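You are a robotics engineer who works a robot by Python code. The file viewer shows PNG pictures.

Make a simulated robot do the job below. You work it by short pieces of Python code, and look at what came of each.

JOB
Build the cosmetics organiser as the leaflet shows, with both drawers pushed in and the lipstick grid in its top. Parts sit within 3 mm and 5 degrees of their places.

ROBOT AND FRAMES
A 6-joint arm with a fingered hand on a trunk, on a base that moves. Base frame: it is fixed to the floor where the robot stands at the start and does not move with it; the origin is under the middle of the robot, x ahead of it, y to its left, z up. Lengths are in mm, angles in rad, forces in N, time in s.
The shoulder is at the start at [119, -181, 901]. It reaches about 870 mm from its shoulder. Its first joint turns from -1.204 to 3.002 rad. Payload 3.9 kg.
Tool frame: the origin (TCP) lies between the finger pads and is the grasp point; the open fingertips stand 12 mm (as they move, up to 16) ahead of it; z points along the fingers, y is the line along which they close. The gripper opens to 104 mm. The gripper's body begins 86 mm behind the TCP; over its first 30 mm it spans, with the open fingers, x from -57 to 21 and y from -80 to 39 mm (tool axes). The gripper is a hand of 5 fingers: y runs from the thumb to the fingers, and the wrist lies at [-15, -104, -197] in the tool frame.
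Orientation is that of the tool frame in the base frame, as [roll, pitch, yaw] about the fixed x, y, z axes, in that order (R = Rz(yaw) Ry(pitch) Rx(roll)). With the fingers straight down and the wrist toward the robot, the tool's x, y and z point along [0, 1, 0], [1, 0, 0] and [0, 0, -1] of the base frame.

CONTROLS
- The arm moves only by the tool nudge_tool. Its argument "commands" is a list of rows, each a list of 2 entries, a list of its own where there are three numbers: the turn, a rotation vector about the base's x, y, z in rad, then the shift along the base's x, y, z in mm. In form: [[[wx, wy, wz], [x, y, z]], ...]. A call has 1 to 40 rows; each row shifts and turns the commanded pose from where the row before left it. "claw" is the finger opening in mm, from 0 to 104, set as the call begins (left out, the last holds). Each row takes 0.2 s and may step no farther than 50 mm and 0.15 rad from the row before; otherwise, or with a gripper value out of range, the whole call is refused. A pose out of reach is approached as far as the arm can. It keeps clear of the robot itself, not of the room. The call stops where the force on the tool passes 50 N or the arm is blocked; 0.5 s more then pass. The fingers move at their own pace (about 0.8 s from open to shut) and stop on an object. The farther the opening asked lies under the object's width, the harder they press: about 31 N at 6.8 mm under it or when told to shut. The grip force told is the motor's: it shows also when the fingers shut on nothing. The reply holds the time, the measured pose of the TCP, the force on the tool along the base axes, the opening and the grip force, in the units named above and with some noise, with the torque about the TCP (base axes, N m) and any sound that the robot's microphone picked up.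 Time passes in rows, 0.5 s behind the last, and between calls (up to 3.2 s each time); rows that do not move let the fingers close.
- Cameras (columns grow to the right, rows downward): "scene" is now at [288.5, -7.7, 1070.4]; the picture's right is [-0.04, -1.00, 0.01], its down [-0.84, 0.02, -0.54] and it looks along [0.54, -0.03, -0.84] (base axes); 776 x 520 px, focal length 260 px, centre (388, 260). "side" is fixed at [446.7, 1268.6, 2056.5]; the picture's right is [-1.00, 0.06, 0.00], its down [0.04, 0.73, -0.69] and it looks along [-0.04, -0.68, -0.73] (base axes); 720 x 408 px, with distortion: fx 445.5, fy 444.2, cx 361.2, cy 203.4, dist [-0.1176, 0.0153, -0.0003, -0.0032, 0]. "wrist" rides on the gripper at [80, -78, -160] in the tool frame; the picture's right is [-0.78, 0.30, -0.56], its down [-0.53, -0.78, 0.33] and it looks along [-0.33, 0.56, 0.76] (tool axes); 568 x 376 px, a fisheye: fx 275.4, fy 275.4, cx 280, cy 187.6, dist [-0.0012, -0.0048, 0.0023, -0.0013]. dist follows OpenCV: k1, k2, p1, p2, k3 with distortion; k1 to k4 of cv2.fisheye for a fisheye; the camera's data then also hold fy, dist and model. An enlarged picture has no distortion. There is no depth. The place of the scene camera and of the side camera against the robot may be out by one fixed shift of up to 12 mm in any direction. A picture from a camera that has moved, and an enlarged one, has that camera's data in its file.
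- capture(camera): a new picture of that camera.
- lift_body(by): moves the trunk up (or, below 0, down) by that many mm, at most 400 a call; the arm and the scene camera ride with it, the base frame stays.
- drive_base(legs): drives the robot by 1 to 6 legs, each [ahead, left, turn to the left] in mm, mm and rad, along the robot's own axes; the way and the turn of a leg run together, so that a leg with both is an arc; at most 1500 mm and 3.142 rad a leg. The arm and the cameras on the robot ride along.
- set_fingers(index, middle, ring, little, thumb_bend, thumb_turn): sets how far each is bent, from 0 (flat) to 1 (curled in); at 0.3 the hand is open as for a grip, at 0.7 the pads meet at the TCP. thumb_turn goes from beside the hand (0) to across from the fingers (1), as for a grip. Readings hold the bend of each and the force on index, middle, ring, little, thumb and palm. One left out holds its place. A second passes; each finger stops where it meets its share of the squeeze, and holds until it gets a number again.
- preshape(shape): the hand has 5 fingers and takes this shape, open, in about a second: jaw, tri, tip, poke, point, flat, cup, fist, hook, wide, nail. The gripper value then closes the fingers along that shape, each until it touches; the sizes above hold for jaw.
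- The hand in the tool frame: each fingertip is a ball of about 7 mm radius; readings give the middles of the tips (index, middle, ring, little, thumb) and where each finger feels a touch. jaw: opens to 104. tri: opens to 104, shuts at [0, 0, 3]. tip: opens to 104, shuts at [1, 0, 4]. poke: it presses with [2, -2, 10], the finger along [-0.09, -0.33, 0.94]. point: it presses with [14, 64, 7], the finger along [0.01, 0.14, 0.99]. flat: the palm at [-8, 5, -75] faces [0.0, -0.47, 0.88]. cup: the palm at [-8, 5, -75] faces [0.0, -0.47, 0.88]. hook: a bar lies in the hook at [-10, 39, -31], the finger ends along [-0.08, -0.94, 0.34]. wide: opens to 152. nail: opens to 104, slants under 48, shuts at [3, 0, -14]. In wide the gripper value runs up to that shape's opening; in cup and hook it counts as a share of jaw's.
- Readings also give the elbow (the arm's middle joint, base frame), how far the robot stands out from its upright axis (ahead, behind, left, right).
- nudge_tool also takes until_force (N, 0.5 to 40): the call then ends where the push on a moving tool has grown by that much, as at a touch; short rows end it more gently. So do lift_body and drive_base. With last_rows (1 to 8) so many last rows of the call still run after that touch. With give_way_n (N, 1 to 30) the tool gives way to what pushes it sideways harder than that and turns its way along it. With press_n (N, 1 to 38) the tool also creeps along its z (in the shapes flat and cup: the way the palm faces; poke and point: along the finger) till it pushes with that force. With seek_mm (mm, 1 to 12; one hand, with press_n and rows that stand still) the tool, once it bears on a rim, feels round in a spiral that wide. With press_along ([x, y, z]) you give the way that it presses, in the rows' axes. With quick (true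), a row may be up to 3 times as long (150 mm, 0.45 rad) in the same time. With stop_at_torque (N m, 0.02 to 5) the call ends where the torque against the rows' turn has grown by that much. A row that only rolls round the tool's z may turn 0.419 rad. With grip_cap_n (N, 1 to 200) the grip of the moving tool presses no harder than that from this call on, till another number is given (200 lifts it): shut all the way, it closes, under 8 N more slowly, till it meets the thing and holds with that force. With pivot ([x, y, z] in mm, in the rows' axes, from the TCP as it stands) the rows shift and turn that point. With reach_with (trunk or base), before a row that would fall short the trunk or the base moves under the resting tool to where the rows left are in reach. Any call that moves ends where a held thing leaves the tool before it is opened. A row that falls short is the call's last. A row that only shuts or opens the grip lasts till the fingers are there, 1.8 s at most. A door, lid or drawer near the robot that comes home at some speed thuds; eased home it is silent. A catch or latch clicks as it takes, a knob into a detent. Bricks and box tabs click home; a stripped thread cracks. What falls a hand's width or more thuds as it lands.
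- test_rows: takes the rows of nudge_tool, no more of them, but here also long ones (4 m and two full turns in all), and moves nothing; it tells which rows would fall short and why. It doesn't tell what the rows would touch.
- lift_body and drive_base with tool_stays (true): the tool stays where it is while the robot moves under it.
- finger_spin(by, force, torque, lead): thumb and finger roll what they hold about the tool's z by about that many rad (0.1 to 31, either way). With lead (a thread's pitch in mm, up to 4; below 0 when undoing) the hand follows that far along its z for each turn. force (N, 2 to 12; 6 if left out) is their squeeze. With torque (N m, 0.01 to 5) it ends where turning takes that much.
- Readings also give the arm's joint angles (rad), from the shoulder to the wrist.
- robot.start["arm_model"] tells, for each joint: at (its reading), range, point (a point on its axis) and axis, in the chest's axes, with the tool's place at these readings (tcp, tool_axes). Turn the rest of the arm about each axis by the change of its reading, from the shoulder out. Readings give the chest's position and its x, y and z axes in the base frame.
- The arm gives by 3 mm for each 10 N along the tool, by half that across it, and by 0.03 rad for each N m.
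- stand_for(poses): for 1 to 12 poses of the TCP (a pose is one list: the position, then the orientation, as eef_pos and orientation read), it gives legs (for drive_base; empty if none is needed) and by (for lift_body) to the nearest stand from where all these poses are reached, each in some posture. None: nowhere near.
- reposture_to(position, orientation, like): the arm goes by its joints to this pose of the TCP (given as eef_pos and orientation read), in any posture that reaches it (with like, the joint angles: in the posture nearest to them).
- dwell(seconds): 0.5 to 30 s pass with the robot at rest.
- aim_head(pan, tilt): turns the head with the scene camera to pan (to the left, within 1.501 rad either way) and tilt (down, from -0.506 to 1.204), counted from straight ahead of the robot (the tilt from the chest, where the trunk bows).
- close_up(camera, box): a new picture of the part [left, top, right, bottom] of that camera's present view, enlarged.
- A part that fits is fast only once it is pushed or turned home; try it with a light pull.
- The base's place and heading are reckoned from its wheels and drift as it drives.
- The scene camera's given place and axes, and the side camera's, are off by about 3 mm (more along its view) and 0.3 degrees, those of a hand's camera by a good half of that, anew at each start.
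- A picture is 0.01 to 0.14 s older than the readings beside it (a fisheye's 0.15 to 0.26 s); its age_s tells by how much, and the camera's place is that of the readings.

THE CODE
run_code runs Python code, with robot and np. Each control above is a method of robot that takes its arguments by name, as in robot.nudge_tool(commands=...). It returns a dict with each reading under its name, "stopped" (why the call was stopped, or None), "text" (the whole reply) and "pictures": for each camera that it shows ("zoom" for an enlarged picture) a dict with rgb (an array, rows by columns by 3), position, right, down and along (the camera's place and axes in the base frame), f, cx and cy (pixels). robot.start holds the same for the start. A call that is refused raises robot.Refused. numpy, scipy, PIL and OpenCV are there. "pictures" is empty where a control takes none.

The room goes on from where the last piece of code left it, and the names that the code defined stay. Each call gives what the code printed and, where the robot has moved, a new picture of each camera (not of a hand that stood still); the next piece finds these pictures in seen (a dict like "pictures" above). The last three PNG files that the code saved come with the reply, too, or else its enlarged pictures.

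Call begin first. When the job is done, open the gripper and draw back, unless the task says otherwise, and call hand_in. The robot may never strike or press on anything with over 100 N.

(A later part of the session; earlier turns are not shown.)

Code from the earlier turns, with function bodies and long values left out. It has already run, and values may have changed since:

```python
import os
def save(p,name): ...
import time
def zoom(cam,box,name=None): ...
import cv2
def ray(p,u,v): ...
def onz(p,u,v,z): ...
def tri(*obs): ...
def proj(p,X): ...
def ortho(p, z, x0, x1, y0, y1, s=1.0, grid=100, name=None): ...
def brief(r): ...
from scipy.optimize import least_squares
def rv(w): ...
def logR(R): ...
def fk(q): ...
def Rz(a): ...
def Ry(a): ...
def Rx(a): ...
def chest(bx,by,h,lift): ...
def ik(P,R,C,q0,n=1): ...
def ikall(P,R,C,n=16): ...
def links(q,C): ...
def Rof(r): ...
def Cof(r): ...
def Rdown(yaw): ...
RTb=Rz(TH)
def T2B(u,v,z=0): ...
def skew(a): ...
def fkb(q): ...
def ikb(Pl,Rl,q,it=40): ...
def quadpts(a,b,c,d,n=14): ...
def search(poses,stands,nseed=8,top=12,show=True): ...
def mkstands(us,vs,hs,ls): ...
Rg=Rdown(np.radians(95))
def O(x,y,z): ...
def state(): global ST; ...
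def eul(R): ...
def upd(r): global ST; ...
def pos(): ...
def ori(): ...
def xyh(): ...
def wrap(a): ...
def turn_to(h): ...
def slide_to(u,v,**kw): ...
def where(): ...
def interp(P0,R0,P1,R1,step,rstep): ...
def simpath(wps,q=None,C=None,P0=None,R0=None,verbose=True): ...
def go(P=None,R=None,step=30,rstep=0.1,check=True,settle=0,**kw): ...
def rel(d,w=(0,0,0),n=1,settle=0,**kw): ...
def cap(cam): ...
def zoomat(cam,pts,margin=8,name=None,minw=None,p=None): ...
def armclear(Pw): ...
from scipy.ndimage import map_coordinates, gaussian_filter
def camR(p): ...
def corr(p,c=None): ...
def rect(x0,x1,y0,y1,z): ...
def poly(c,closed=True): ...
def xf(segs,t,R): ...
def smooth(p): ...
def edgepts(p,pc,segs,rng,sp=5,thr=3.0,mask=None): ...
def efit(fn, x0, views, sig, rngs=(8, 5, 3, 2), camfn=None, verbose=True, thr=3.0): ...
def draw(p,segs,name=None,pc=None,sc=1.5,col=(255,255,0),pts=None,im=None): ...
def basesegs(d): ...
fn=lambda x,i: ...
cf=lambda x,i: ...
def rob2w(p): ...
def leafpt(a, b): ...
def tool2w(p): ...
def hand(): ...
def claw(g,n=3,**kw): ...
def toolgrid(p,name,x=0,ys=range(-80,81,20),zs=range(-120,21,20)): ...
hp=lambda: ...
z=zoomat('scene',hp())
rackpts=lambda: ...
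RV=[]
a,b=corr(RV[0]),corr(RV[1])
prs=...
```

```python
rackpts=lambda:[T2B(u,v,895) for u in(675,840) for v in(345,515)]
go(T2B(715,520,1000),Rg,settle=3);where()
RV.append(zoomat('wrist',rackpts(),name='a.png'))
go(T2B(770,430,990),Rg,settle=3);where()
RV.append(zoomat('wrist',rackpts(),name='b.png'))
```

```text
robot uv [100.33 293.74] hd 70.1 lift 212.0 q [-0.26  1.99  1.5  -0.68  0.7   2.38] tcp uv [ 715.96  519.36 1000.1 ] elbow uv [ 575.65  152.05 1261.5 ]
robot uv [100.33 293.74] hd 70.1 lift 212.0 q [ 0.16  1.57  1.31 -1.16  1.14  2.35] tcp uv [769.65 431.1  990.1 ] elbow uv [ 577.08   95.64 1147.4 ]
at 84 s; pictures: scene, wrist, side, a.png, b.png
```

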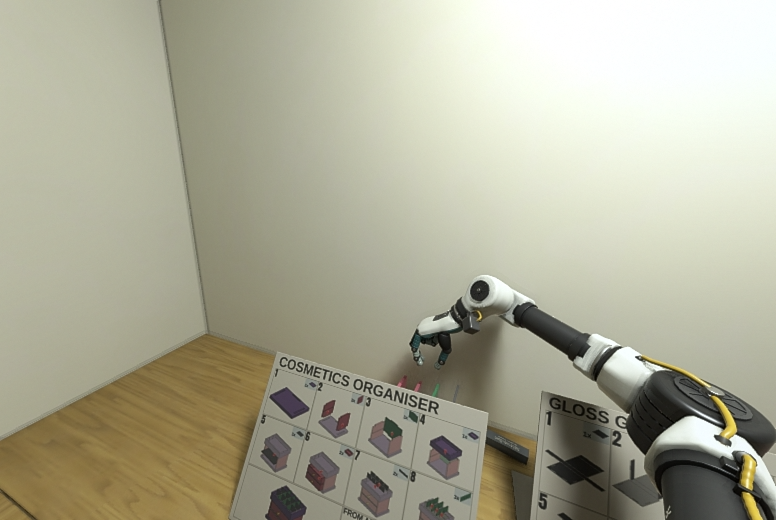

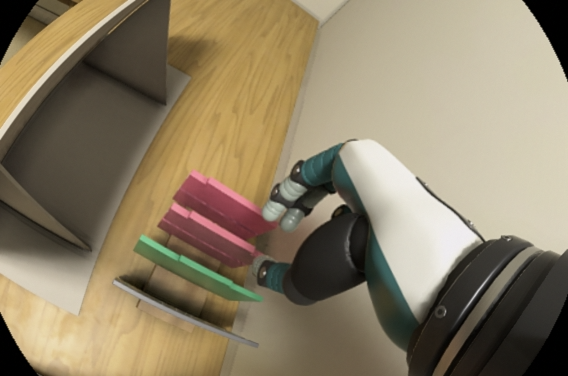

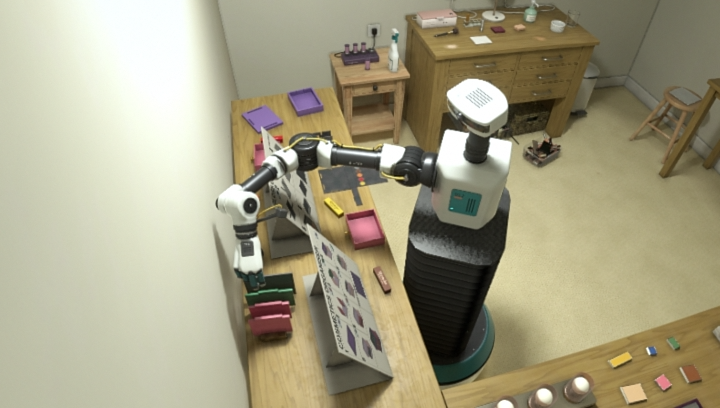

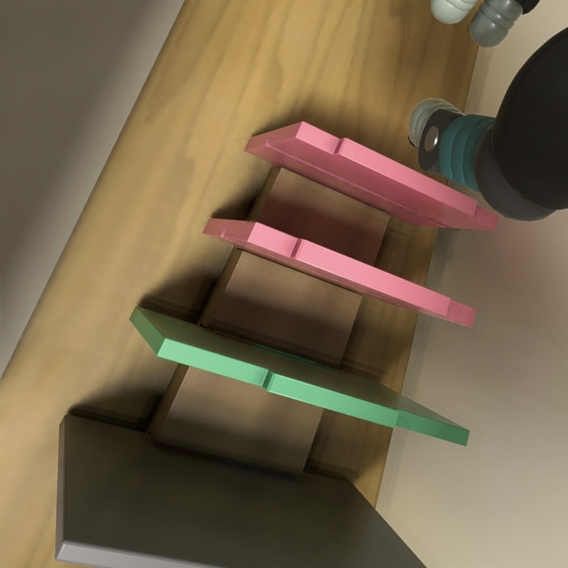

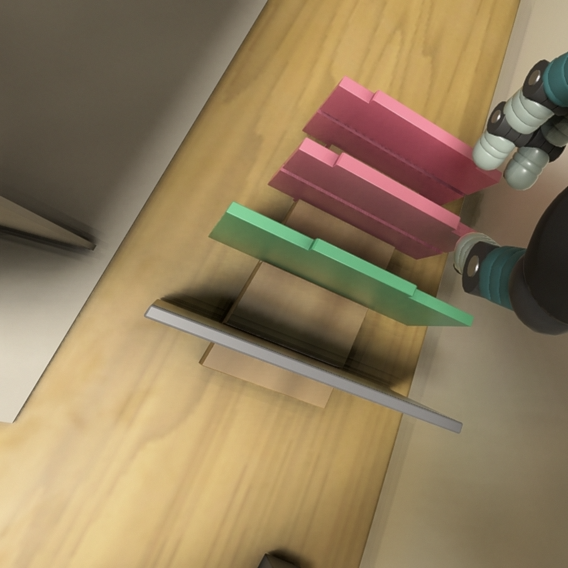

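```python
RW=[RV[0],RV[1],RV[3],RV[4]]
cs=[corr(v) for v in RW]
def tr(*uv): 
    X,e=tri(*[(c,*u) for c,u in zip(cs,uv) if u]);print(RTb.T@X,e);return X
tr((311,48),(328,80),(303,121),(344,77));tr((345,62),(363,94),(344,138),(379,91));tr((478,137),(496,167),(500,217),None)
tr((269,116),(280,153),(255,222),(305,138));tr((305,130),(319,166),(302,239),(342,152));tr((450,204),(471,236),(476,308),None)
tr((193,186),(194,233),(164,339),(233,202));tr((276,218),(285,265),(274,372),(317,238));tr((437,288),(459,328),(469,430),(473,317))
tr((112,300),(76,384),(55,557),(144,316));tr((414,395),(437,458),None,(462,424))
def topsegs(w,a,th,t):
    h=t/2
    s=rect(-a,a,-h,h,0)
    for sg in(-1,1): s+=poly([[sg*(a+1),-h,-th],[sg*w,-h,-th],[sg*w,h,-th],[sg*(a+4),h,-th]],False)
    return np.array(s,float)
def PR(x): return Rz(x[3])@Ry(x[4])@Rx(x[5])
```

```text
[708.29 510.01 880.51] [0.5, 0.5, 0.7, 0.8]
[728.54 508.49 887.18] [0.4, 0.5, 0.4, 0.6]
[824.53 499.11 886.33] [0.3, 0.4, 0.1]
[704.48 464.8  881.74] [0.7, 0.5, 0.4, 0.5]
[724.25 463.63 888.9 ] [0.4, 0.5, 0.3, 0.4]
[823.22 456.09 881.85] [0.7, 0.2, 0.6]
[688.19 420.02 882.47] [0.9, 0.3, 0.4, 0.7]
[730.66 417.31 889.31] [0.1, 0.6, 0.6, 0.5]
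[832.65 409.33 881.34] [0.3, 0.2, 0.3, 0.4]
[680.46 364.99 896.4 ] [0.5, 0.4, 0.5, 0.5]
[832.53 357.38 897.45] [0.1, 0.4, 0.4]
at 84 s; pictures: none, as the robot has not moved
```

```python
def handmask(p):
    # rough mask of the hand in a wrist zoom picture, by colour: anything not near the fingers is kept
    H,W=p['rgb'].shape[:2];m=np.zeros((H,W),np.uint8);P,R=p['tool'];pc=corr(p)
    tips=np.array(p.get('tips',ST['fingertips']))
    balls=[(t,10) for t in tips]
    th=tips[4];balls+=[(th+(np.array([0,-40,-60])-th)*s,11+5*s) for s in np.linspace(0,1,8)]+[(np.array([0,-35,-z]),21) for z in(60,75,90)]
    for t in tips[:2]: balls+=[(t+(np.array([t[0],t[1]+18,-40])-t)*s,11) for s in np.linspace(0,1,6)]
    for c,r in balls:
        X=P+R@c;d=(X-pc['position'])@pc['along'];u=proj(pc,X)[0]
        cv2.circle(m,(int(u[0]),int(u[1])),int(r*pc['f']/d*np.linalg.norm(X-pc['position'])/d),1,-1)
    return m>0
for v in RW: v['mask']=handmask(v)
FP={}
for k,(u,v,w,a,t) in dict(p1=(766.5,501,59.5,39.8,8),p2=(763.7,456.5,59.5,39.8,8),g=(760,411.6,72.5,29.8,6)).items():
    x0=np.r_[T2B(u,v,888.5),np.radians(5.7),0,0,w,a,7,t]
    fn=lambda x,i:xf(topsegs(*x[6:10]),x[:3],PR(x))
    x=efit(fn,x0,RW,[3,3,3,.03,.01,.01,1,1,1,.5],rngs=(6,4,3,2))
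    print(k,RTb.T@x[:3],np.degrees(x[3:6]),x[6:]);FP[k]=x
im=None
for k in FP: x=FP[k];im=draw(RW[3],xf(topsegs(*x[6:10]),x[:3],PR(x)),'a.png',im=im)
```

```text
fit n,med,inl [(78, 0.46, 0.95), (76, 0.17, 0.99), (74, 0.27, 0.97), (57, 0.19, 1.0)]
p1 [766.88 501.59 888.73] [ 5.74 -0.02  0.  ] [59.45 39.59  6.91  7.95]
fit n,med,inl [(85, 0.31, 0.91), (89, 0.24, 0.97), (102, 0.19, 0.89), (75, 0.22, 1.0)]
p2 [763.44 456.89 889.  ] [ 5.63 -0.02 -0.04] [59.52 39.59  7.    7.91]
fit n,med,inl [(106, 0.32, 0.94), (118, 0.48, 0.82), (132, 0.2, 0.89), (110, 0.23, 0.99)]
g [760.17 412.18 888.79] [ 5.66  0.02 -0.03] [72.36 29.68  7.11  5.83]
at 84 s; pictures: a.png
```

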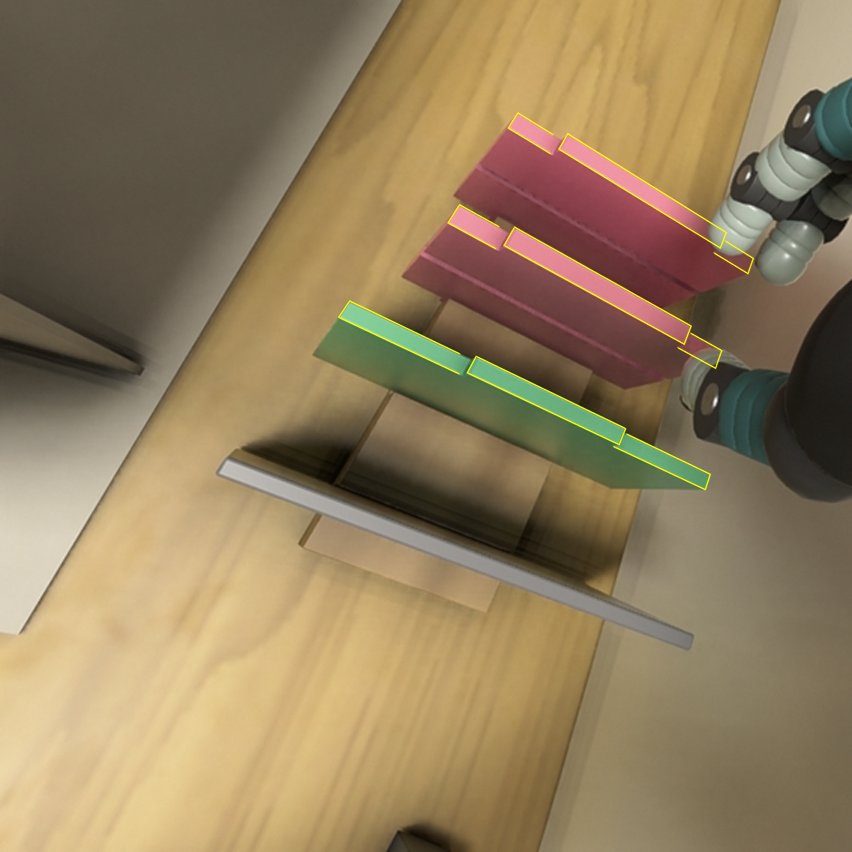

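```python
def fine(P,R,tol=0.3,it=3,**kw):
    for i in range(it):
        d=np.array(P)-pos();w=logR(R@ori().T)
        if np.linalg.norm(d)<tol and np.linalg.norm(w)<0.003: break
        rel(d,w,1,settle=2,**kw)
        if ST['stopped']: print('STOPPED',ST['stopped']);break
x=FP['p1'];Rp=Rdown(x[3]+np.pi/2)
go(x[:3]+[0,0,90],Rp);claw(24);
go(x[:3]+[0,0,22],Rp,settle=2);fine(x[:3]+[0,0,22],Rp);brief(ST);where()
go(x[:3]+[0,0,-14],Rp,step=6,until_force=3,settle=2);brief(ST);fine(x[:3]+[0,0,-14],Rp);brief(ST);hand();where()
zoomat('side',[tool2w([0,y,z]) for y in(-60,60) for z in(-60,60)],name='a.png');
```

```text
stop: None | pos [669.4 627.8 908.7] ori [3.141, -0.002, -3.043] F [0.4, -0.4, 0.2] M [0.01, -0.01, 0.0] gap 24.6 gf 0.2
robot uv [100.33 293.74] hd 70.1 lift 212.0 q [-0.58  1.98  1.36 -0.27  0.58  1.9 ] tcp uv [768.25 502.02 908.7 ] elbow uv [ 589.4   175.92 1231.1 ]
stop: None | pos [667.1 627.6 875.9] ori [3.138, 0.005, -3.036] F [-0.6, 0.4, -0.7] M [-0.04, -0.02, -0.02] gap 24.6 gf 0.0
stop: None | pos [668.6 626.9 873.7] ori [3.132, -0.004, -3.036] F [-0.2, -0.3, -0.7] M [0.0, -0.02, -0.01] gap 24.6 gf 0.0
tri gap 24.6 bend [0.61, 0.61, 0.95, 0.96, 0.6, 1.0] ff [0.1, 0.0, 0.0, 0.1, 0.0, 0.0] tips [[8.8, 19.1, 3.6], [-8.6, 19.2, 3.6], [-24.9, -7.1, -55.6], [-36.5, -8.4, -62.1], [0.4, -20.3, 2.7]]
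robot uv [100.33 293.74] hd 70.1 lift 212.0 q [-0.69  1.99  1.38 -0.08  0.5   1.72] tcp uv [767.3  501.27 873.7 ] elbow uv [ 593.01  187.17 1223.  ]
at 94 s; pictures: scene, wrist, side, a.png
```

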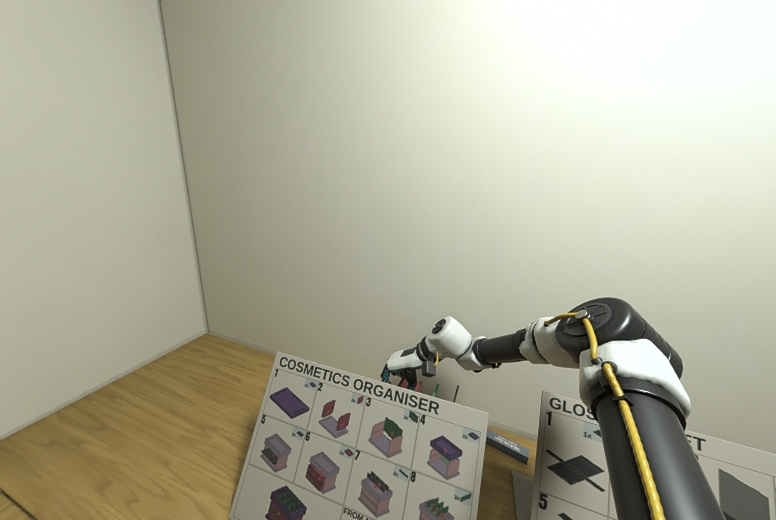

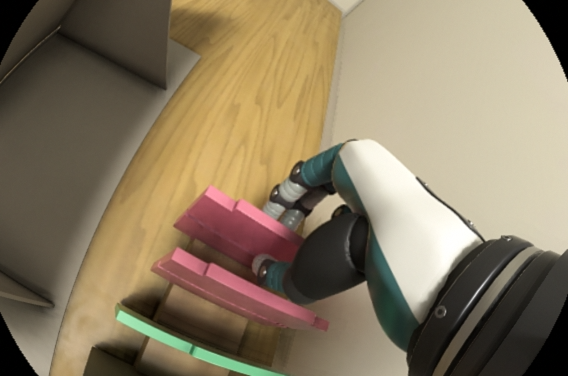

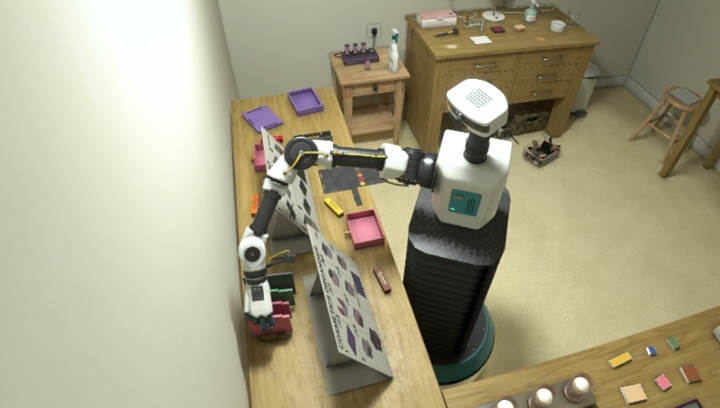

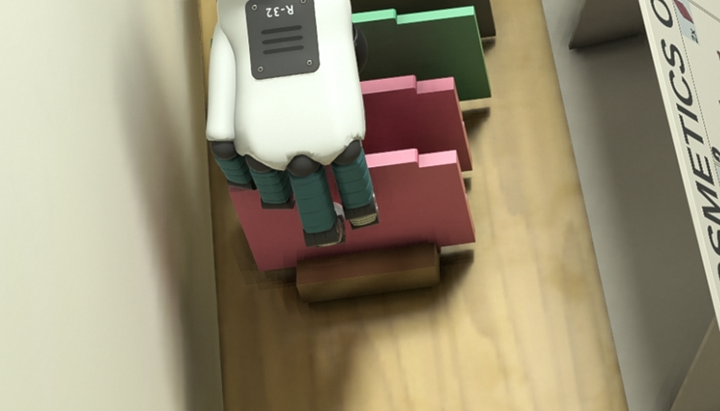

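```python
claw(0,n=6,grip_cap_n=20);brief(ST);hand()
for i in range(3):
    rel([0,0,10],n=3,until_force=6,settle=2);brief(ST)
hand()
```

```text
stop: None | pos [668.4 626.9 873.4] ori [3.132, -0.002, -3.036] F [-0.5, 0.9, -0.1] M [0.01, 0.01, 0.03] gap 1.0 gf 19.9
tri gap 1.0 bend [0.69, 0.7, 1.0, 1.0, 0.68, 1.0] ff [9.6, 8.9, 0.1, 0.1, 18.3, 0.0] tips [[7.3, 5.7, 4.7], [-9.8, 6.0, 3.0], [-25.0, -7.3, -65.7], [-36.6, -6.8, -69.0], [-1.2, -11.2, 2.2]]
stop: None | pos [668.9 627.6 882.6] ori [3.132, -0.004, -3.036] F [-0.2, 0.4, -1.2] M [0.04, 0.0, -0.02] gap 1.0 gf 19.5
stop: None | pos [670.1 627.  894.3] ori [3.132, -0.004, -3.036] F [-0.7, -0.1, -0.9] M [0.06, 0.01, 0.03] gap 1.3 gf 20.4
stop: None | pos [670.  625.4 902.7] ori [3.137, -0.002, -3.035] F [0.3, 0.5, -1.1] M [0.01, -0.01, -0.04] gap 1.4 gf 20.0
tri gap 1.4 bend [0.7, 0.7, 1.0, 1.0, 0.68, 1.0] ff [10.7, 8.9, 0.0, 0.0, 19.6, 0.0] tips [[6.8, 5.7, 4.6], [-9.6, 7.2, 3.1], [-25.0, -4.5, -64.7], [-37.1, -4.5, -70.5], [-1.2, -11.2, 2.2]]
at 100 s; pictures: scene, wrist, side
```

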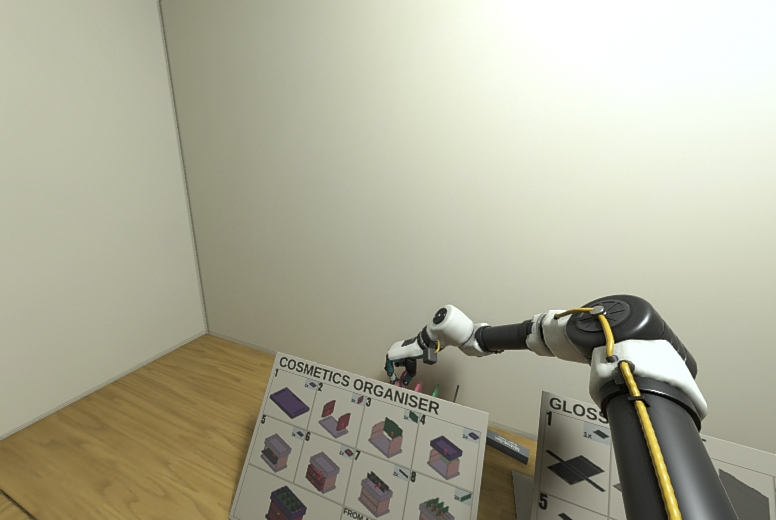

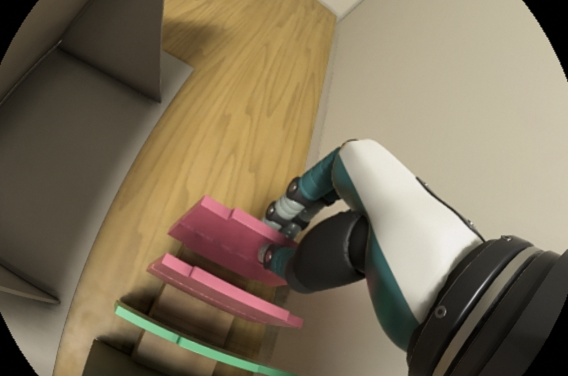

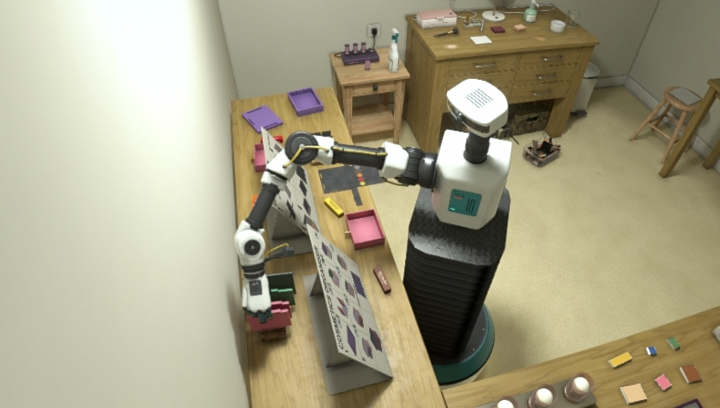

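```python
go(pos()+[0,0,100],step=12,until_force=6);brief(ST)
go(T2B(750,495,1200),step=20,settle=3);brief(ST);where();hand()
ppts=lambda:[tool2w([x,0,z]) for x in(-62,62) for z in(-18,95)]
HW=zoomat('wrist',ppts(),name='a.png');HS=zoomat('scene',ppts(),name='b.png');HD=zoomat('side',ppts(),name='c.png')
```

```text
stop: None | pos [ 669.7  624.7 1003.9] ori [3.137, -0.004, -3.035] F [-0.2, -0.4, -1.4] M [0.01, 0.0, 0.02] gap 1.4 gf 19.4
stop: None | pos [ 652.8  618.3 1199.1] ori [3.137, -0.004, -3.035] F [0.1, -0.4, -1.5] M [0.01, 0.01, -0.02] gap 1.4 gf 20.2
robot uv [100.33 293.74] hd 70.1 lift 212.0 q [-0.15  2.23  1.11 -0.38  1.18  2.24] tcp uv [ 750.25  495.55 1199.1 ] elbow uv [ 537.29  174.65 1338.9 ]
tri gap 1.4 bend [0.7, 0.7, 1.0, 1.0, 0.68, 1.0] ff [10.2, 9.0, 0.1, 0.0, 19.2, 0.1] tips [[6.8, 5.7, 4.6], [-10.1, 7.3, 4.1], [-25.0, -4.5, -64.7], [-37.1, -4.5, -70.5], [-2.3, -11.4, 2.8]]
at 107 s; pictures: scene, wrist, side, a.png, b.png, c.png
```

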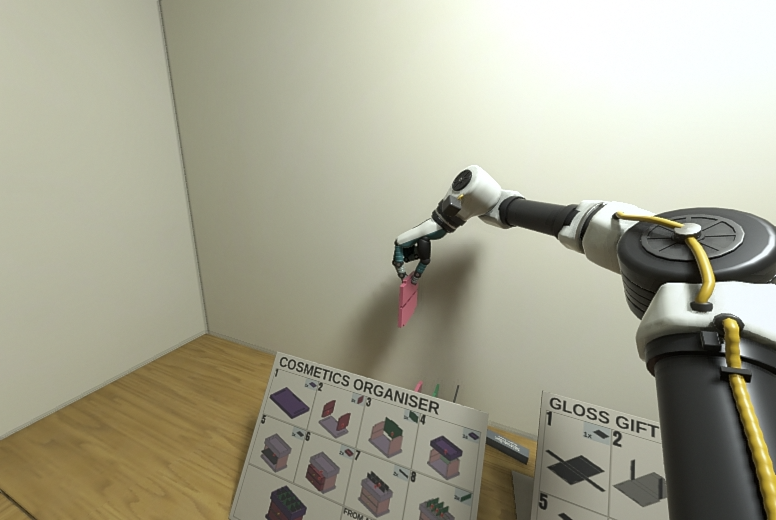

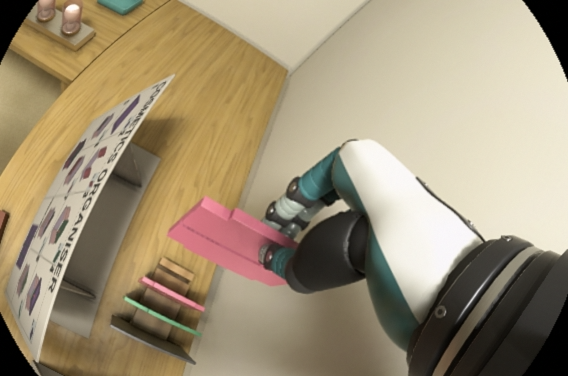

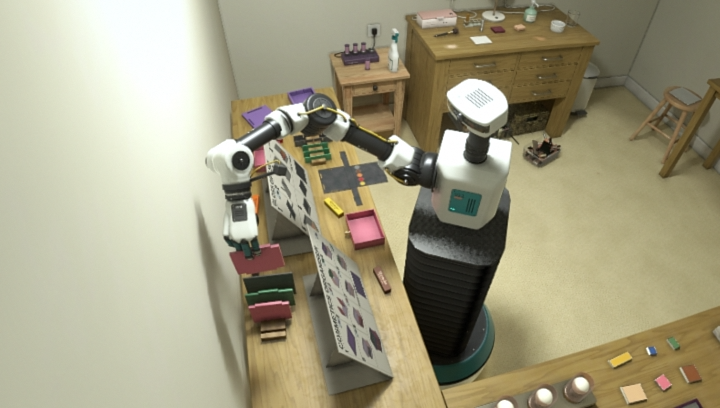

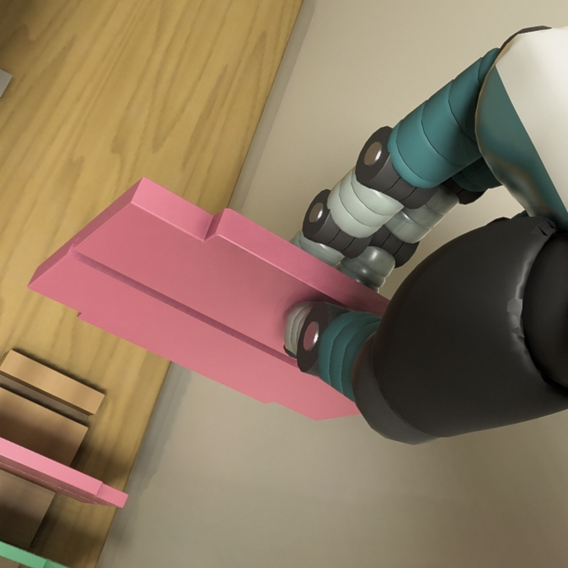

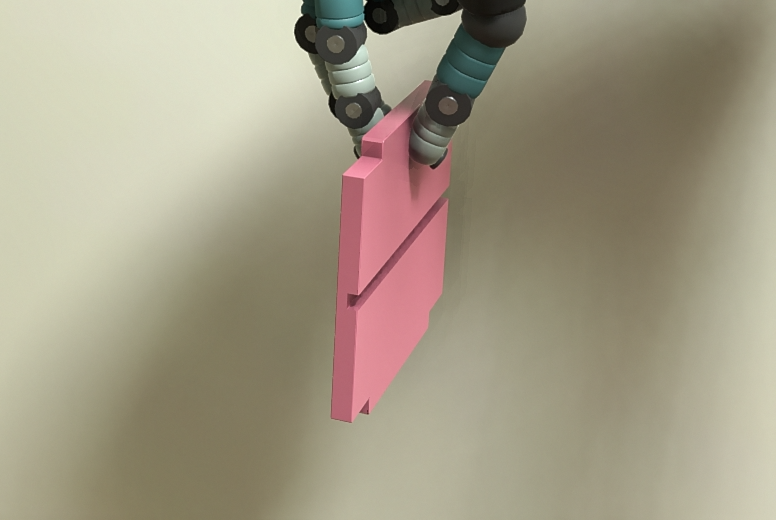

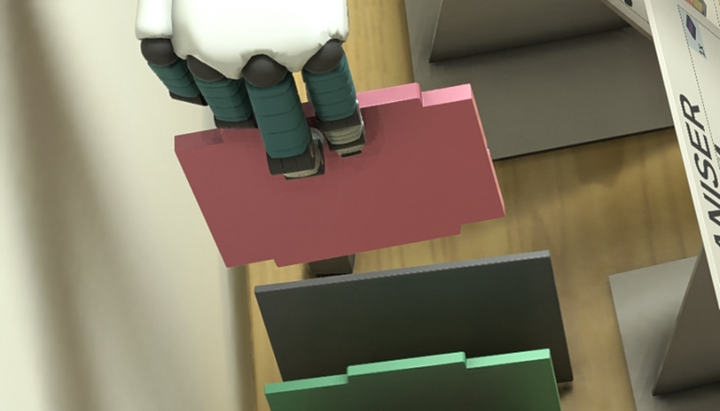

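```python
_topo={}
def solid(add,sub=()):
    allb=np.array(list(add)+list(sub),float)
    cs=[];ids=[]
    for a in range(3):
        c,inv=np.unique(np.round(allb[:,2*a:2*a+2].ravel(),9),return_inverse=True);cs.append(c);ids.append(inv.reshape(-1,2))
    key=(len(add),np.concatenate(ids).tobytes())
    if key not in _topo:
        occ=np.zeros([len(c)+1 for c in cs],bool)
        for k in range(len(allb)):
            occ[tuple(slice(ids[a][k,0]+1,ids[a][k,1]+1) for a in range(3))]=k<len(add)
        E=[]
        for a in range(3):
            b,c=[i for i in range(3) if i!=a];o=occ.transpose(a,b,c)
            for j in range(len(cs[b])):
                for k in range(len(cs[c])):
                    q=o[:,j:j+2,k:k+2].reshape(-1,4);pat=q@[1,2,4,8];cr=(q.sum(1)%2==1)
                    i=1
                    while i<len(cs[a]):
                        if cr[i]:
                            i2=i
                            while i2+1<len(cs[a]) and pat[i2+1]==pat[i]: i2+=1
                            e=np.zeros((2,3),int);e[:,a]=[i-1,i2];e[:,b]=j;e[:,c]=k;E.append(e);i=i2
                        i+=1
        B=[];rem=occ.copy()
        for i,j,k in np.argwhere(occ):
            if not rem[i,j,k]: continue
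            i2,j2,k2=i,j,k
            while occ[i,j,k2+1]:k2+=1
            while occ[i,j2+1,k:k2+1].all():j2+=1
            while occ[i2+1,j:j2+1,k:k2+1].all():i2+=1
            rem[i:i2+1,j:j2+1,k:k2+1]=False;B.append([[i-1,j-1,k-1],[i2,j2,k2]])
        _topo[key]=(np.array(E),np.array(B))
    E,B=_topo[key]
    f=lambda I:np.stack([cs[a][I[...,a]] for a in range(3)],-1)
    return f(E),f(B)
def hidden(X,cam,objs):
    h=np.zeros(len(X),bool)
    for (E,B),t,R in objs:
        Xl=(X-t)@R;d=(cam-X)@R;d=np.where(np.abs(d)<1e-9,1e-9,d);L=np.linalg.norm(d,axis=1)
        t0=(B[None,:,0]+0.03-Xl[:,None])/d[:,None];t1=(B[None,:,1]-0.03-Xl[:,None])/d[:,None]
        tn=np.minimum(t0,t1).max(2);tf=np.maximum(t0,t1).min(2)
        h|=((tn<tf)&(tf>0)&(tn<1)).any(1)
    return h
def handballs(P,R,tips):
    tips=np.array(tips);th=tips[4]
    b=[(t,9.5) for t in tips]
    b+=[(th+(np.array([3,th[1]-20,-52])-th)*s,10.5+3*s) for s in np.linspace(0,1,8)]+[(np.array([3,-33+0.25*(th[1]+10),-z]),20) for z in(62,75,90,105)]
    for t in tips[:4]:
        if t[2]>-30: b+=[(t+(np.array([t[0]*1.3,t[1]+20,-38])-t)*s,11) for s in np.linspace(0,1,6)]+[(np.array([t[0]*1.3,(t[1]+20)*(1-s)+35*s,-38-45*s]),12) for s in np.linspace(0,1,5)]
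    b+=[(np.array([x,y,z]),20) for x in(-40,-15,8) for y,z in[(20,-85),(0,-98),(-20,-110),(-45,-125)]]+[(np.array([x,y,-58]),14) for x in(-25,-38) for y in(-5,15)]
    return np.array([P+R@c for c,r in b]),np.array([r for c,r in b])
def handhid(X,cam,p):
    if 'tool' not in p: return np.zeros(len(X),bool)
    c,r=handballs(*p['tool'],p['tips']);d=X-cam;L=np.linalg.norm(d,axis=1);d/=L[:,None]
    s=(c-cam)@d.T;s=np.clip(s,0,L[None]);dist=np.linalg.norm(cam+s[...,None]*d[None]-c[:,None],axis=2)
    return (dist<r[:,None]).any(0)
def vissegs(objs,occl,p,pc,step=2.0):
    # returns list of (obj index, edge index, t0,t1) for visible stretches
    out=[];cam=np.array(pc['position'])
    for oi,((E,B),t,R) in enumerate(objs):
        S=xf(E,t,R);ns=[int(max(3,np.linalg.norm(b-a)/step)) for a,b in S]
        X=np.concatenate([a+(b-a)*((np.arange(n)+0.5)/n)[:,None] for (a,b),n in zip(S,ns)])
        h=hidden(X,cam,list(objs)+list(occl))|handhid(X,cam,p)|((X-cam)@np.array(pc['along'])<20);o=0
        for k,n in enumerate(ns):
            v=np.r_[0,~h[o:o+n],0].astype(int);o+=n;dv=np.diff(v)
            for s,e in zip(np.where(dv==1)[0],np.where(dv==-1)[0]): out.append((oi,k,s/n,e/n))
    return out
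def segsof(objs,vs):
    Ss=[xf(E,t,R) for (E,B),t,R in objs]
    A=np.array([Ss[o][k] for o,k,a,b in vs]).reshape(-1,2,3);T=np.array([(a,b) for o,k,a,b in vs]).reshape(-1,2,1)
    return A[:,:1]+(A[:,1:]-A[:,:1])*T
def ofit(objfn,x0,views,sig,rngs=(8,5,3,2),camfn=None,occl=(),verbose=True,thr=3.0):
    camfn=camfn or (lambda x,i:corr(views[i]));x=np.array(x0,float);x0=x.copy();sig=np.array(sig,float)
    for rng in rngs:
        VS=[vissegs(objfn(x,i),occl,p,camfn(x,i)) for i,p in enumerate(views)]
        E=[edgepts(p,camfn(x,i),segsof(objfn(x,i),VS[i]),rng,mask=p.get('mask2'),thr=thr) for i,p in enumerate(views)]
        def res(x,split=False):
            rr=[]
            for i,e in enumerate(E):
                if len(e)==0: rr.append(np.zeros(0));continue
                S=segsof(objfn(x,i),VS[i])[e[:,0].astype(int)];X=S[:,0]+(S[:,1]-S[:,0])*e[:,1:2]
                rr.append(((proj(camfn(x,i),X)-e[:,2:4])*e[:,4:6]).sum(1))
            if split: return rr
            r=np.concatenate(rr);c=max(0.5,rng/5)
            return np.r_[np.sign(r)*c*np.sqrt(np.log1p((r/c)**2))/1.5,(x-x0)/sig]
        s=least_squares(res,x,x_scale=sig,max_nfev=15);x=s.x
    if verbose: print('fit n,med,inl',[(len(r),round(float(np.median(np.abs(r))),2),round(float((np.abs(r)<0.8).mean()),2)) if len(r) else 0 for r in res(x,True)])
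    ofit.sd=np.sqrt(np.diag(np.linalg.inv(s.jac.T@s.jac)))
    return x
def odraw(p,objs,name,pc=None,occl=(),sc=1.4,col=(255,255,0),im=None):
    pc=pc or corr(p);return draw(p,segsof(objs,vissegs(objs,occl,p,pc)),name,pc=pc,sc=sc,col=col,im=im)
_za=zoomat
def zoomat(*a,**k):
    z=_za(*a,**k);z['tips']=np.array(ST['fingertips']);return z
for v in(HW,HS,HD): v['tips']=np.array(ST['fingertips'])
# side panel: origin at centre, x width, y thickness (groove on -y), z up
def sidegeo(w=59.5,a=39.6,th=7.,t=8.,h=45.,g0=-2.4,g1=2.4,gd=4.):
    return solid([(-w,w,-t/2,t/2,-h,h),(-a,a,-t/2,t/2,-h-th,h+th)],[(-w,w,-t/2,-t/2+gd,g0,g1)])
FLIP=np.diag([-1.,1,-1])   # part axes in the tool frame for a hanging part
def inhand(p,x): P,R=p['tool'];return P+R@x[:3],R@rv(x[3:6])@FLIP
vs=[HW,HS,HD]
x0=np.r_[0,-2,37,0,0,0, 59.5,39.6,7,8,45,-2.4,2.4,4, np.zeros(6)]
of=lambda x,i:[(sidegeo(*x[6:14]),*inhand(vs[i],x))]
for i,n in enumerate('abc'): odraw(vs[i],of(x0,i),n+'.png',sc=1)
```

```text
at 107 s; pictures: a.png, b.png, c.png
```

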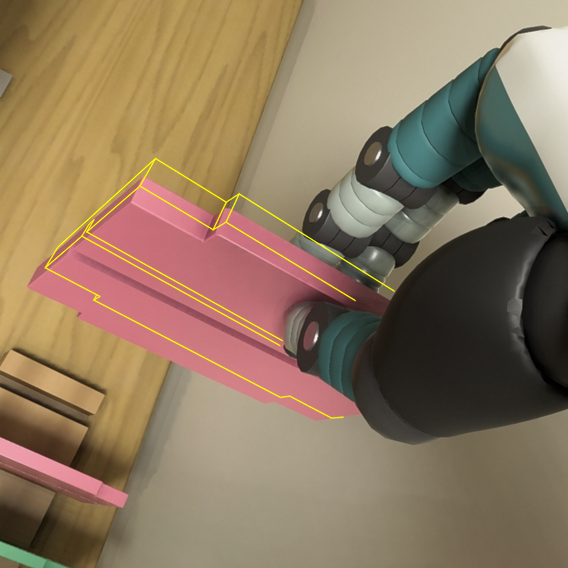

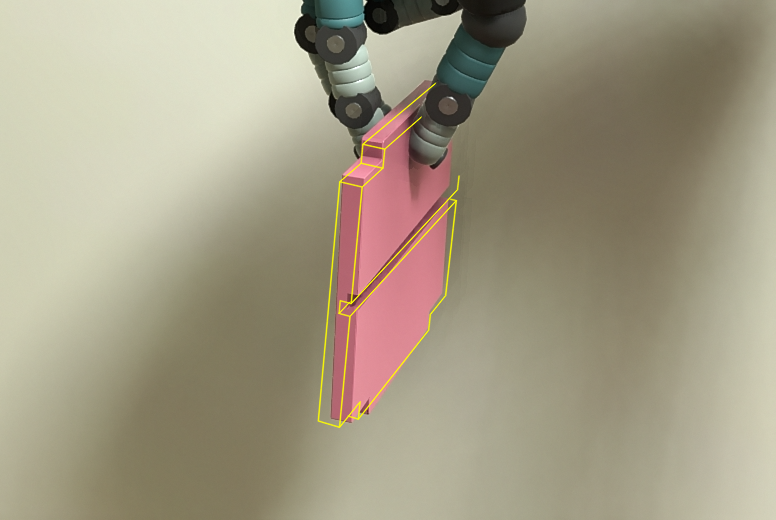

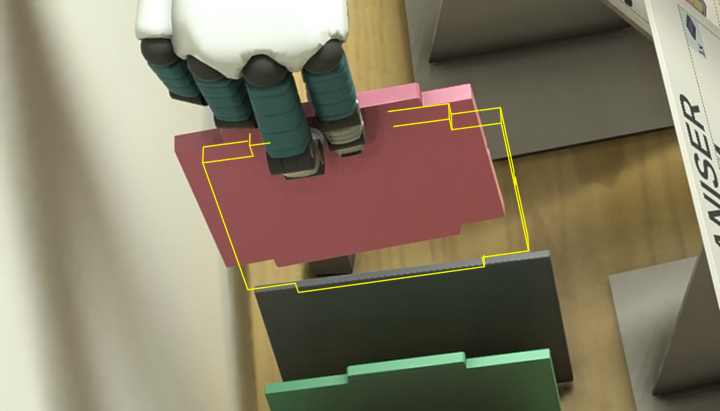

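```python
def gradmaps(p):
    if 'gm' not in p:
        im=np.asarray(p['rgb'],np.float32);im=gaussian_filter(im,(1,1,0))
        gy,gx=np.gradient(im,axis=(0,1));a=(gx*gx).sum(2);b=(gx*gy).sum(2);c=(gy*gy).sum(2)
        m=np.sqrt(a+c)+1e-6;s=np.minimum(m/5,1)**2/m**2
        T=np.stack([a*s,b*s,c*s],-1)
        p['gm']={k:gaussian_filter(T,(k,k,0)) if k else T for k in(0,2,4,7)}
    return p['gm']
def coarse(geo,posefn,x0,sig,views,occl=(),N=1500,seed=0):
    # posefn(x,i)->(t,R); only the first len(sig) entries vary
    rs=np.random.RandomState(seed);x0=np.array(x0,float);pre=[]
    for i,p in enumerate(views):
        pc=corr(p);t,R=posefn(x0,i);ob=[(geo,t,R)];S=segsof(ob,vissegs(ob,occl,p,pc));X=[];Nn=[]
        for a,b in S:
            ua,ub=proj(pc,[a,b]);L=np.linalg.norm(ub-ua);n=int(min(L/8,25))
            if n<1: continue
            X.append(a+(b-a)*((np.arange(n)+.5)/n)[:,None]);tt=(ub-ua)/L;Nn.append(np.tile([-tt[1],tt[0]],(n,1)))
        X=(np.concatenate(X)-t)@R;Nn=np.concatenate(Nn);pre.append((pc,X,np.c_[Nn[:,0]**2-.25,2*Nn[:,0]*Nn[:,1],Nn[:,1]**2-.25]))
    def score(xs,k):
        s=np.zeros(len(xs))
        for i,p in enumerate(views):
            pc,X,Wn=pre[i];TR=[posefn(x,i) for x in xs];t=np.array([a for a,b in TR]);R=np.array([b for a,b in TR])
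            uv=proj(pc,(X@R.transpose(0,2,1)+t[:,None]).reshape(-1,3));G=gradmaps(p)[k];H,W=G.shape[:2]
            ok=(uv[:,0]>0)&(uv[:,0]<W-1)&(uv[:,1]>0)&(uv[:,1]<H-1);iu=np.clip(np.round(uv),0,[W-1,H-1]).astype(int)
            v=(G[iu[:,1],iu[:,0]].reshape(len(xs),-1,3)*Wn).sum(2)*ok.reshape(len(xs),-1)
            s+=np.sqrt(np.maximum(v,0)).mean(1)
        return s
    n=len(sig);xs=np.tile(x0,(N,1));xs[:,:n]+=rs.randn(N,n)*sig
    for it,k in enumerate([7,7,4,4,4,2,2,2,0,0]):
        s=score(xs,k);el=xs[np.argsort(-s)[:40]];best=el[0];bs=s.max()
        Cv=np.cov(el[:,:n].T)*0.5+np.diag((np.array(sig)*0.02)**2)
        xs=el[rs.randint(0,40,N//2)].copy();xs[:,:n]+=rs.multivariate_normal(np.zeros(n),Cv,N//2);xs[:40]=el
    return best,bs/len(views)
t=time.time()
xw,s=coarse(sidegeo(),lambda x,i:inhand(HW,x),[0,-4,37,0,0,0],[2,3,2,.03,.02,.03],[HW]);print(xw,s,time.time()-t)
def shifted(p,d): q=corr(p);q['position']=q['position']+np.array(d);return q
offs=[]
for v in(HS,HD):
    o_,s=coarse(sidegeo(),lambda x,i:(inhand(v,xw)[0]-x,inhand(v,xw)[1]),[0,0,0],[7,7,7],[v]);print(o_,s);offs.append(o_)
x0=np.r_[xw, 59.5,39.6,7,8,45,-2.4,2.4,4, offs[0],offs[1]]
cf=lambda x,i:corr(HW) if i==0 else shifted(vs[i],x[11+3*i:14+3*i])
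x=ofit(of,x0,vs,[2,2,2,.03,.03,.03,.3,.3,.3,.2,2,1,1,1]+[8]*6,camfn=cf,rngs=(6,4,3,2,2))
print(x[:3],np.degrees(x[3:6]),x[6:14],x[14:])
for i,n in enumerate('ab'): odraw(vs[i],of(x,i),n+'.png',pc=cf(x,i),sc=1.2)
```

```text
[ 0.01 -3.38 45.63  0.05  0.02 -0.04] 0.8564122071033043 1.045560359954834
[-8.84 -5.88 -5.67] 0.8504622695929094
[-11.5   10.13  -9.62] 0.8145413290344887
fit n,med,inl [(329, 0.08, 0.94), (288, 0.31, 0.9), (220, 0.31, 0.87)]
[ 0.33 -3.65 44.88] [ 3.01  1.24 -2.66] [59.63 39.66  6.93  7.8  44.9  -2.88  2.8   3.79] [ -5.71  -4.65  -6.45 -11.77   9.86  -9.  ]
at 107 s; pictures: a.png, b.png
```

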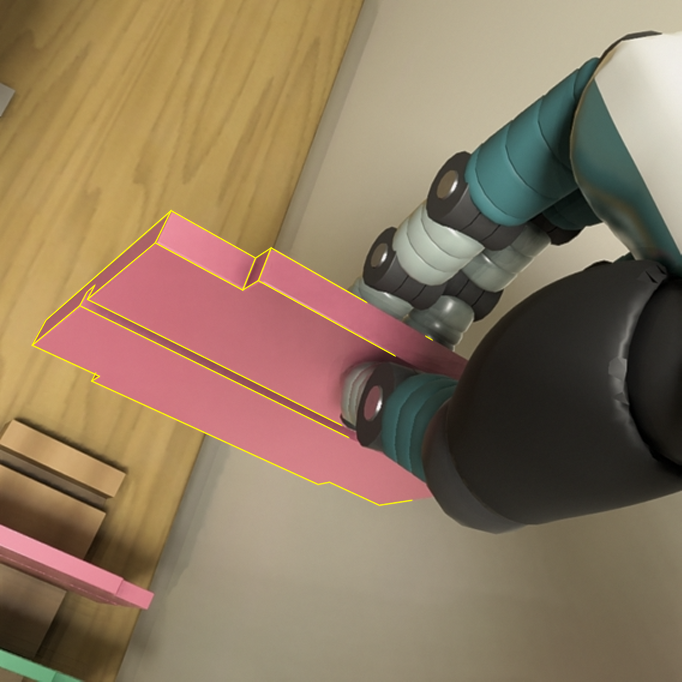

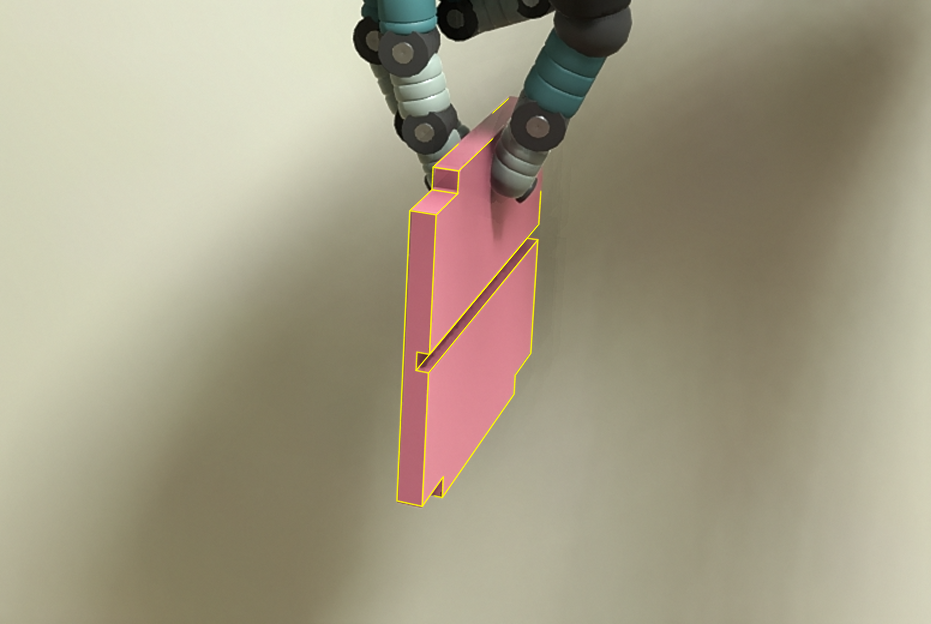

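```python
SIDE=sidegeo(59.6,39.65,7,7.85,44.95,-2.85,2.85,3.8)
def partpts(geo,t,R):
    E=geo[0].reshape(-1,3);lo,hi=E.min(0),E.max(0)
    return np.array([[x,y,z] for x in(lo[0],hi[0]) for y in(lo[1],hi[1]) for z in(lo[2],hi[2])])@R.T+t
def cur(): return {'tool':(pos(),ori())}
def meas_inhand(geo,x0,name=None,co=None,occl=(),margin=8):
    z=zoomat('wrist',partpts(geo,*inhand(cur(),x0)),margin=margin,name='tmp.png');os.remove('tmp.png')
    if co is not None: x0,s=coarse(geo,lambda x,i:inhand(z,x),x0,co,[z],occl=occl);print('coarse',s)
    f=lambda x,i:[(geo,*inhand(z,x))]
    x=ofit(f,x0,[z],[3,3,3,.05,.05,.05],rngs=(6,4,3,2,2),occl=occl)
    print('inhand',x[:3],np.degrees(x[3:6]),'sd',ofit.sd[:3],np.degrees(ofit.sd[3:]))
    if name: odraw(z,f(x,0),name,occl=occl,sc=1.2)
    meas_inhand.z=z
    return x
XH=meas_inhand(SIDE,x[:6])
slide_to(-100,290);turn_to(np.radians(40));slide_to(-100,-500);slide_to(90,-500);where()
upd(robot.aim_head(pan=-0.6,tilt=0.6))
XH=meas_inhand(SIDE,XH,'a.png');hand()
```

```text
fit n,med,inl [(337, 0.06, 0.96)]
inhand [ 0.28 -3.6  45.04] [ 2.98  1.38 -2.67] sd [0.11 0.22 0.65] [0.1  0.1  0.07]
robot uv [  83.34 -502.91] hd 39.9 lift 212.0 q [-0.15  2.23  1.11 -0.38  1.18  2.24] tcp uv [ 752.88 -655.09 1199.5 ] elbow uv [ 412.05 -825.29 1337.9 ]
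fit n,med,inl [(208, 0.21, 0.91)]
inhand [-0.22 -3.11 45.59] [ 4.3   1.92 -6.4 ] sd [0.14 0.36 1.16] [0.21 0.17 0.15]
tri gap 0.8 bend [0.69, 0.7, 1.0, 1.0, 0.67, 1.0] ff [10.1, 9.1, 0.0, 0.0, 19.2, 0.0] tips [[11.0, 4.8, 3.8], [-11.1, 7.5, 4.5], [-25.0, -4.5, -64.7], [-37.1, -4.5, -70.5], [-2.6, -11.7, 2.6]]
at 121 s; pictures: scene, wrist, side, a.png
```

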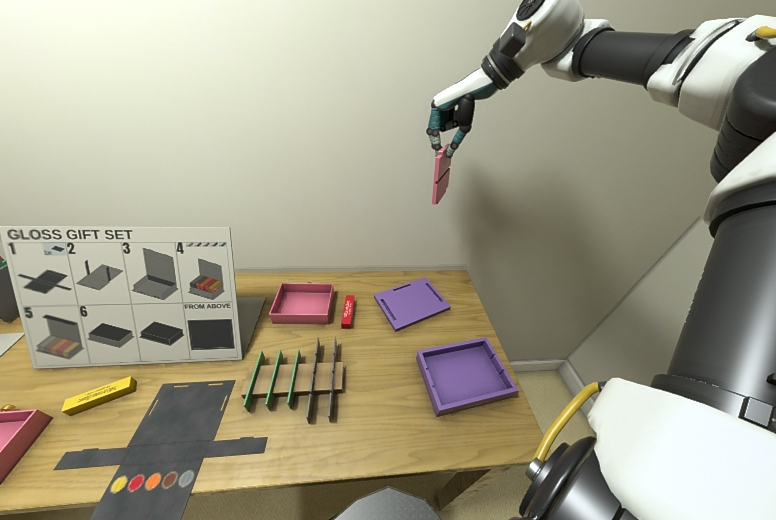

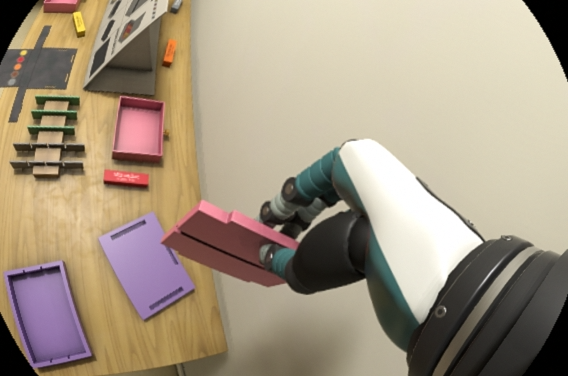

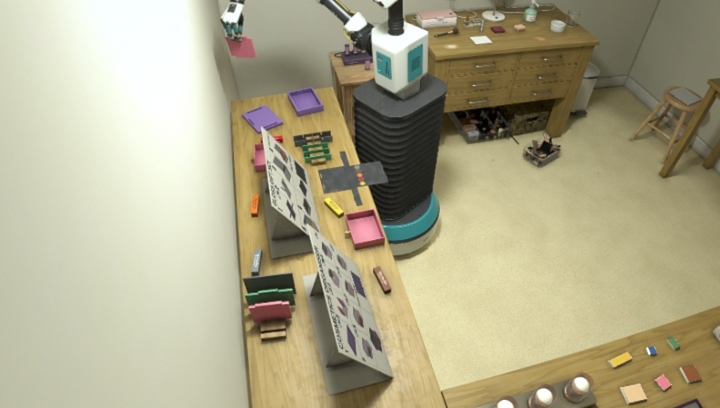

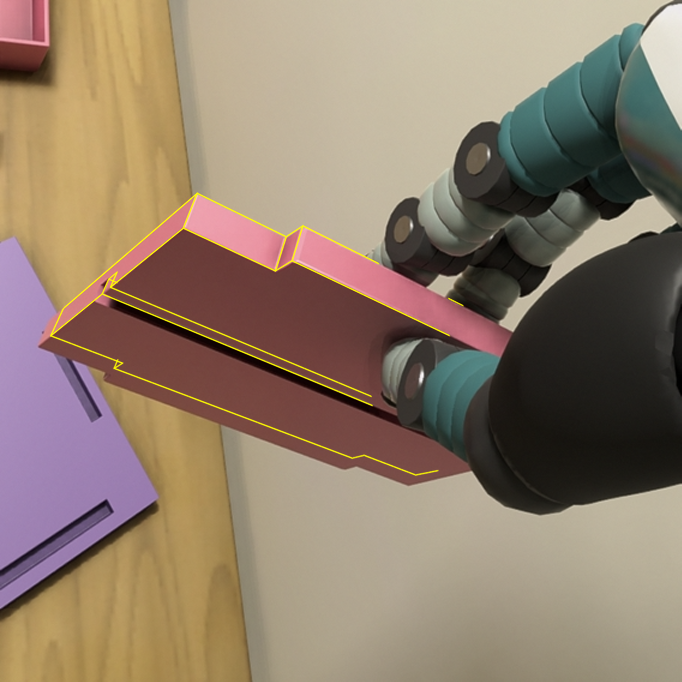

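```python
CO=[2,3,2,.04,.02,.04]
XH=meas_inhand(SIDE,XH,co=CO);hand()
upd(robot.dwell(seconds=4));brief(ST)
XH=meas_inhand(SIDE,XH,'a.png',co=CO);hand()
```

```text
coarse 0.8539779924964263
fit n,med,inl [(348, 0.09, 0.97)]
inhand [ 0.81 -5.77 44.2 ] [ 6.52  2.83 -6.68] sd [0.1  0.18 0.6 ] [0.1  0.09 0.07]
tri gap 0.8 bend [0.69, 0.7, 1.0, 1.0, 0.67, 1.0] ff [10.1, 9.1, 0.0, 0.0, 19.2, 0.0] tips [[11.0, 4.8, 3.8], [-11.1, 7.5, 4.5], [-25.0, -4.5, -64.7], [-37.1, -4.5, -70.5], [-2.6, -11.7, 2.6]]
stop: None | pos [ 855.5 -514.3 1199.2] ori [3.138, 0.0, 2.718] F [0.9, -0.6, -1.5] M [0.01, -0.02, -0.02] gap 0.0 gf 20.2
coarse 0.8579625069908935
fit n,med,inl [(326, 0.14, 0.97)]
inhand [ 4.32 -4.57 44.52] [ 3.66  4.68 -9.58] sd [0.11 0.22 0.74] [0.1  0.11 0.08]
tri gap 0.0 bend [0.7, 0.7, 1.0, 1.0, 0.67, 1.0] ff [8.6, 9.7, 0.0, 0.0, 18.4, 0.0] tips [[8.5, 4.3, 4.1], [-6.1, 7.2, 4.1], [-25.0, -4.5, -64.7], [-37.1, -4.5, -70.5], [0.3, -11.3, 3.1]]
at 125 s; pictures: scene, wrist, side, a.png
```

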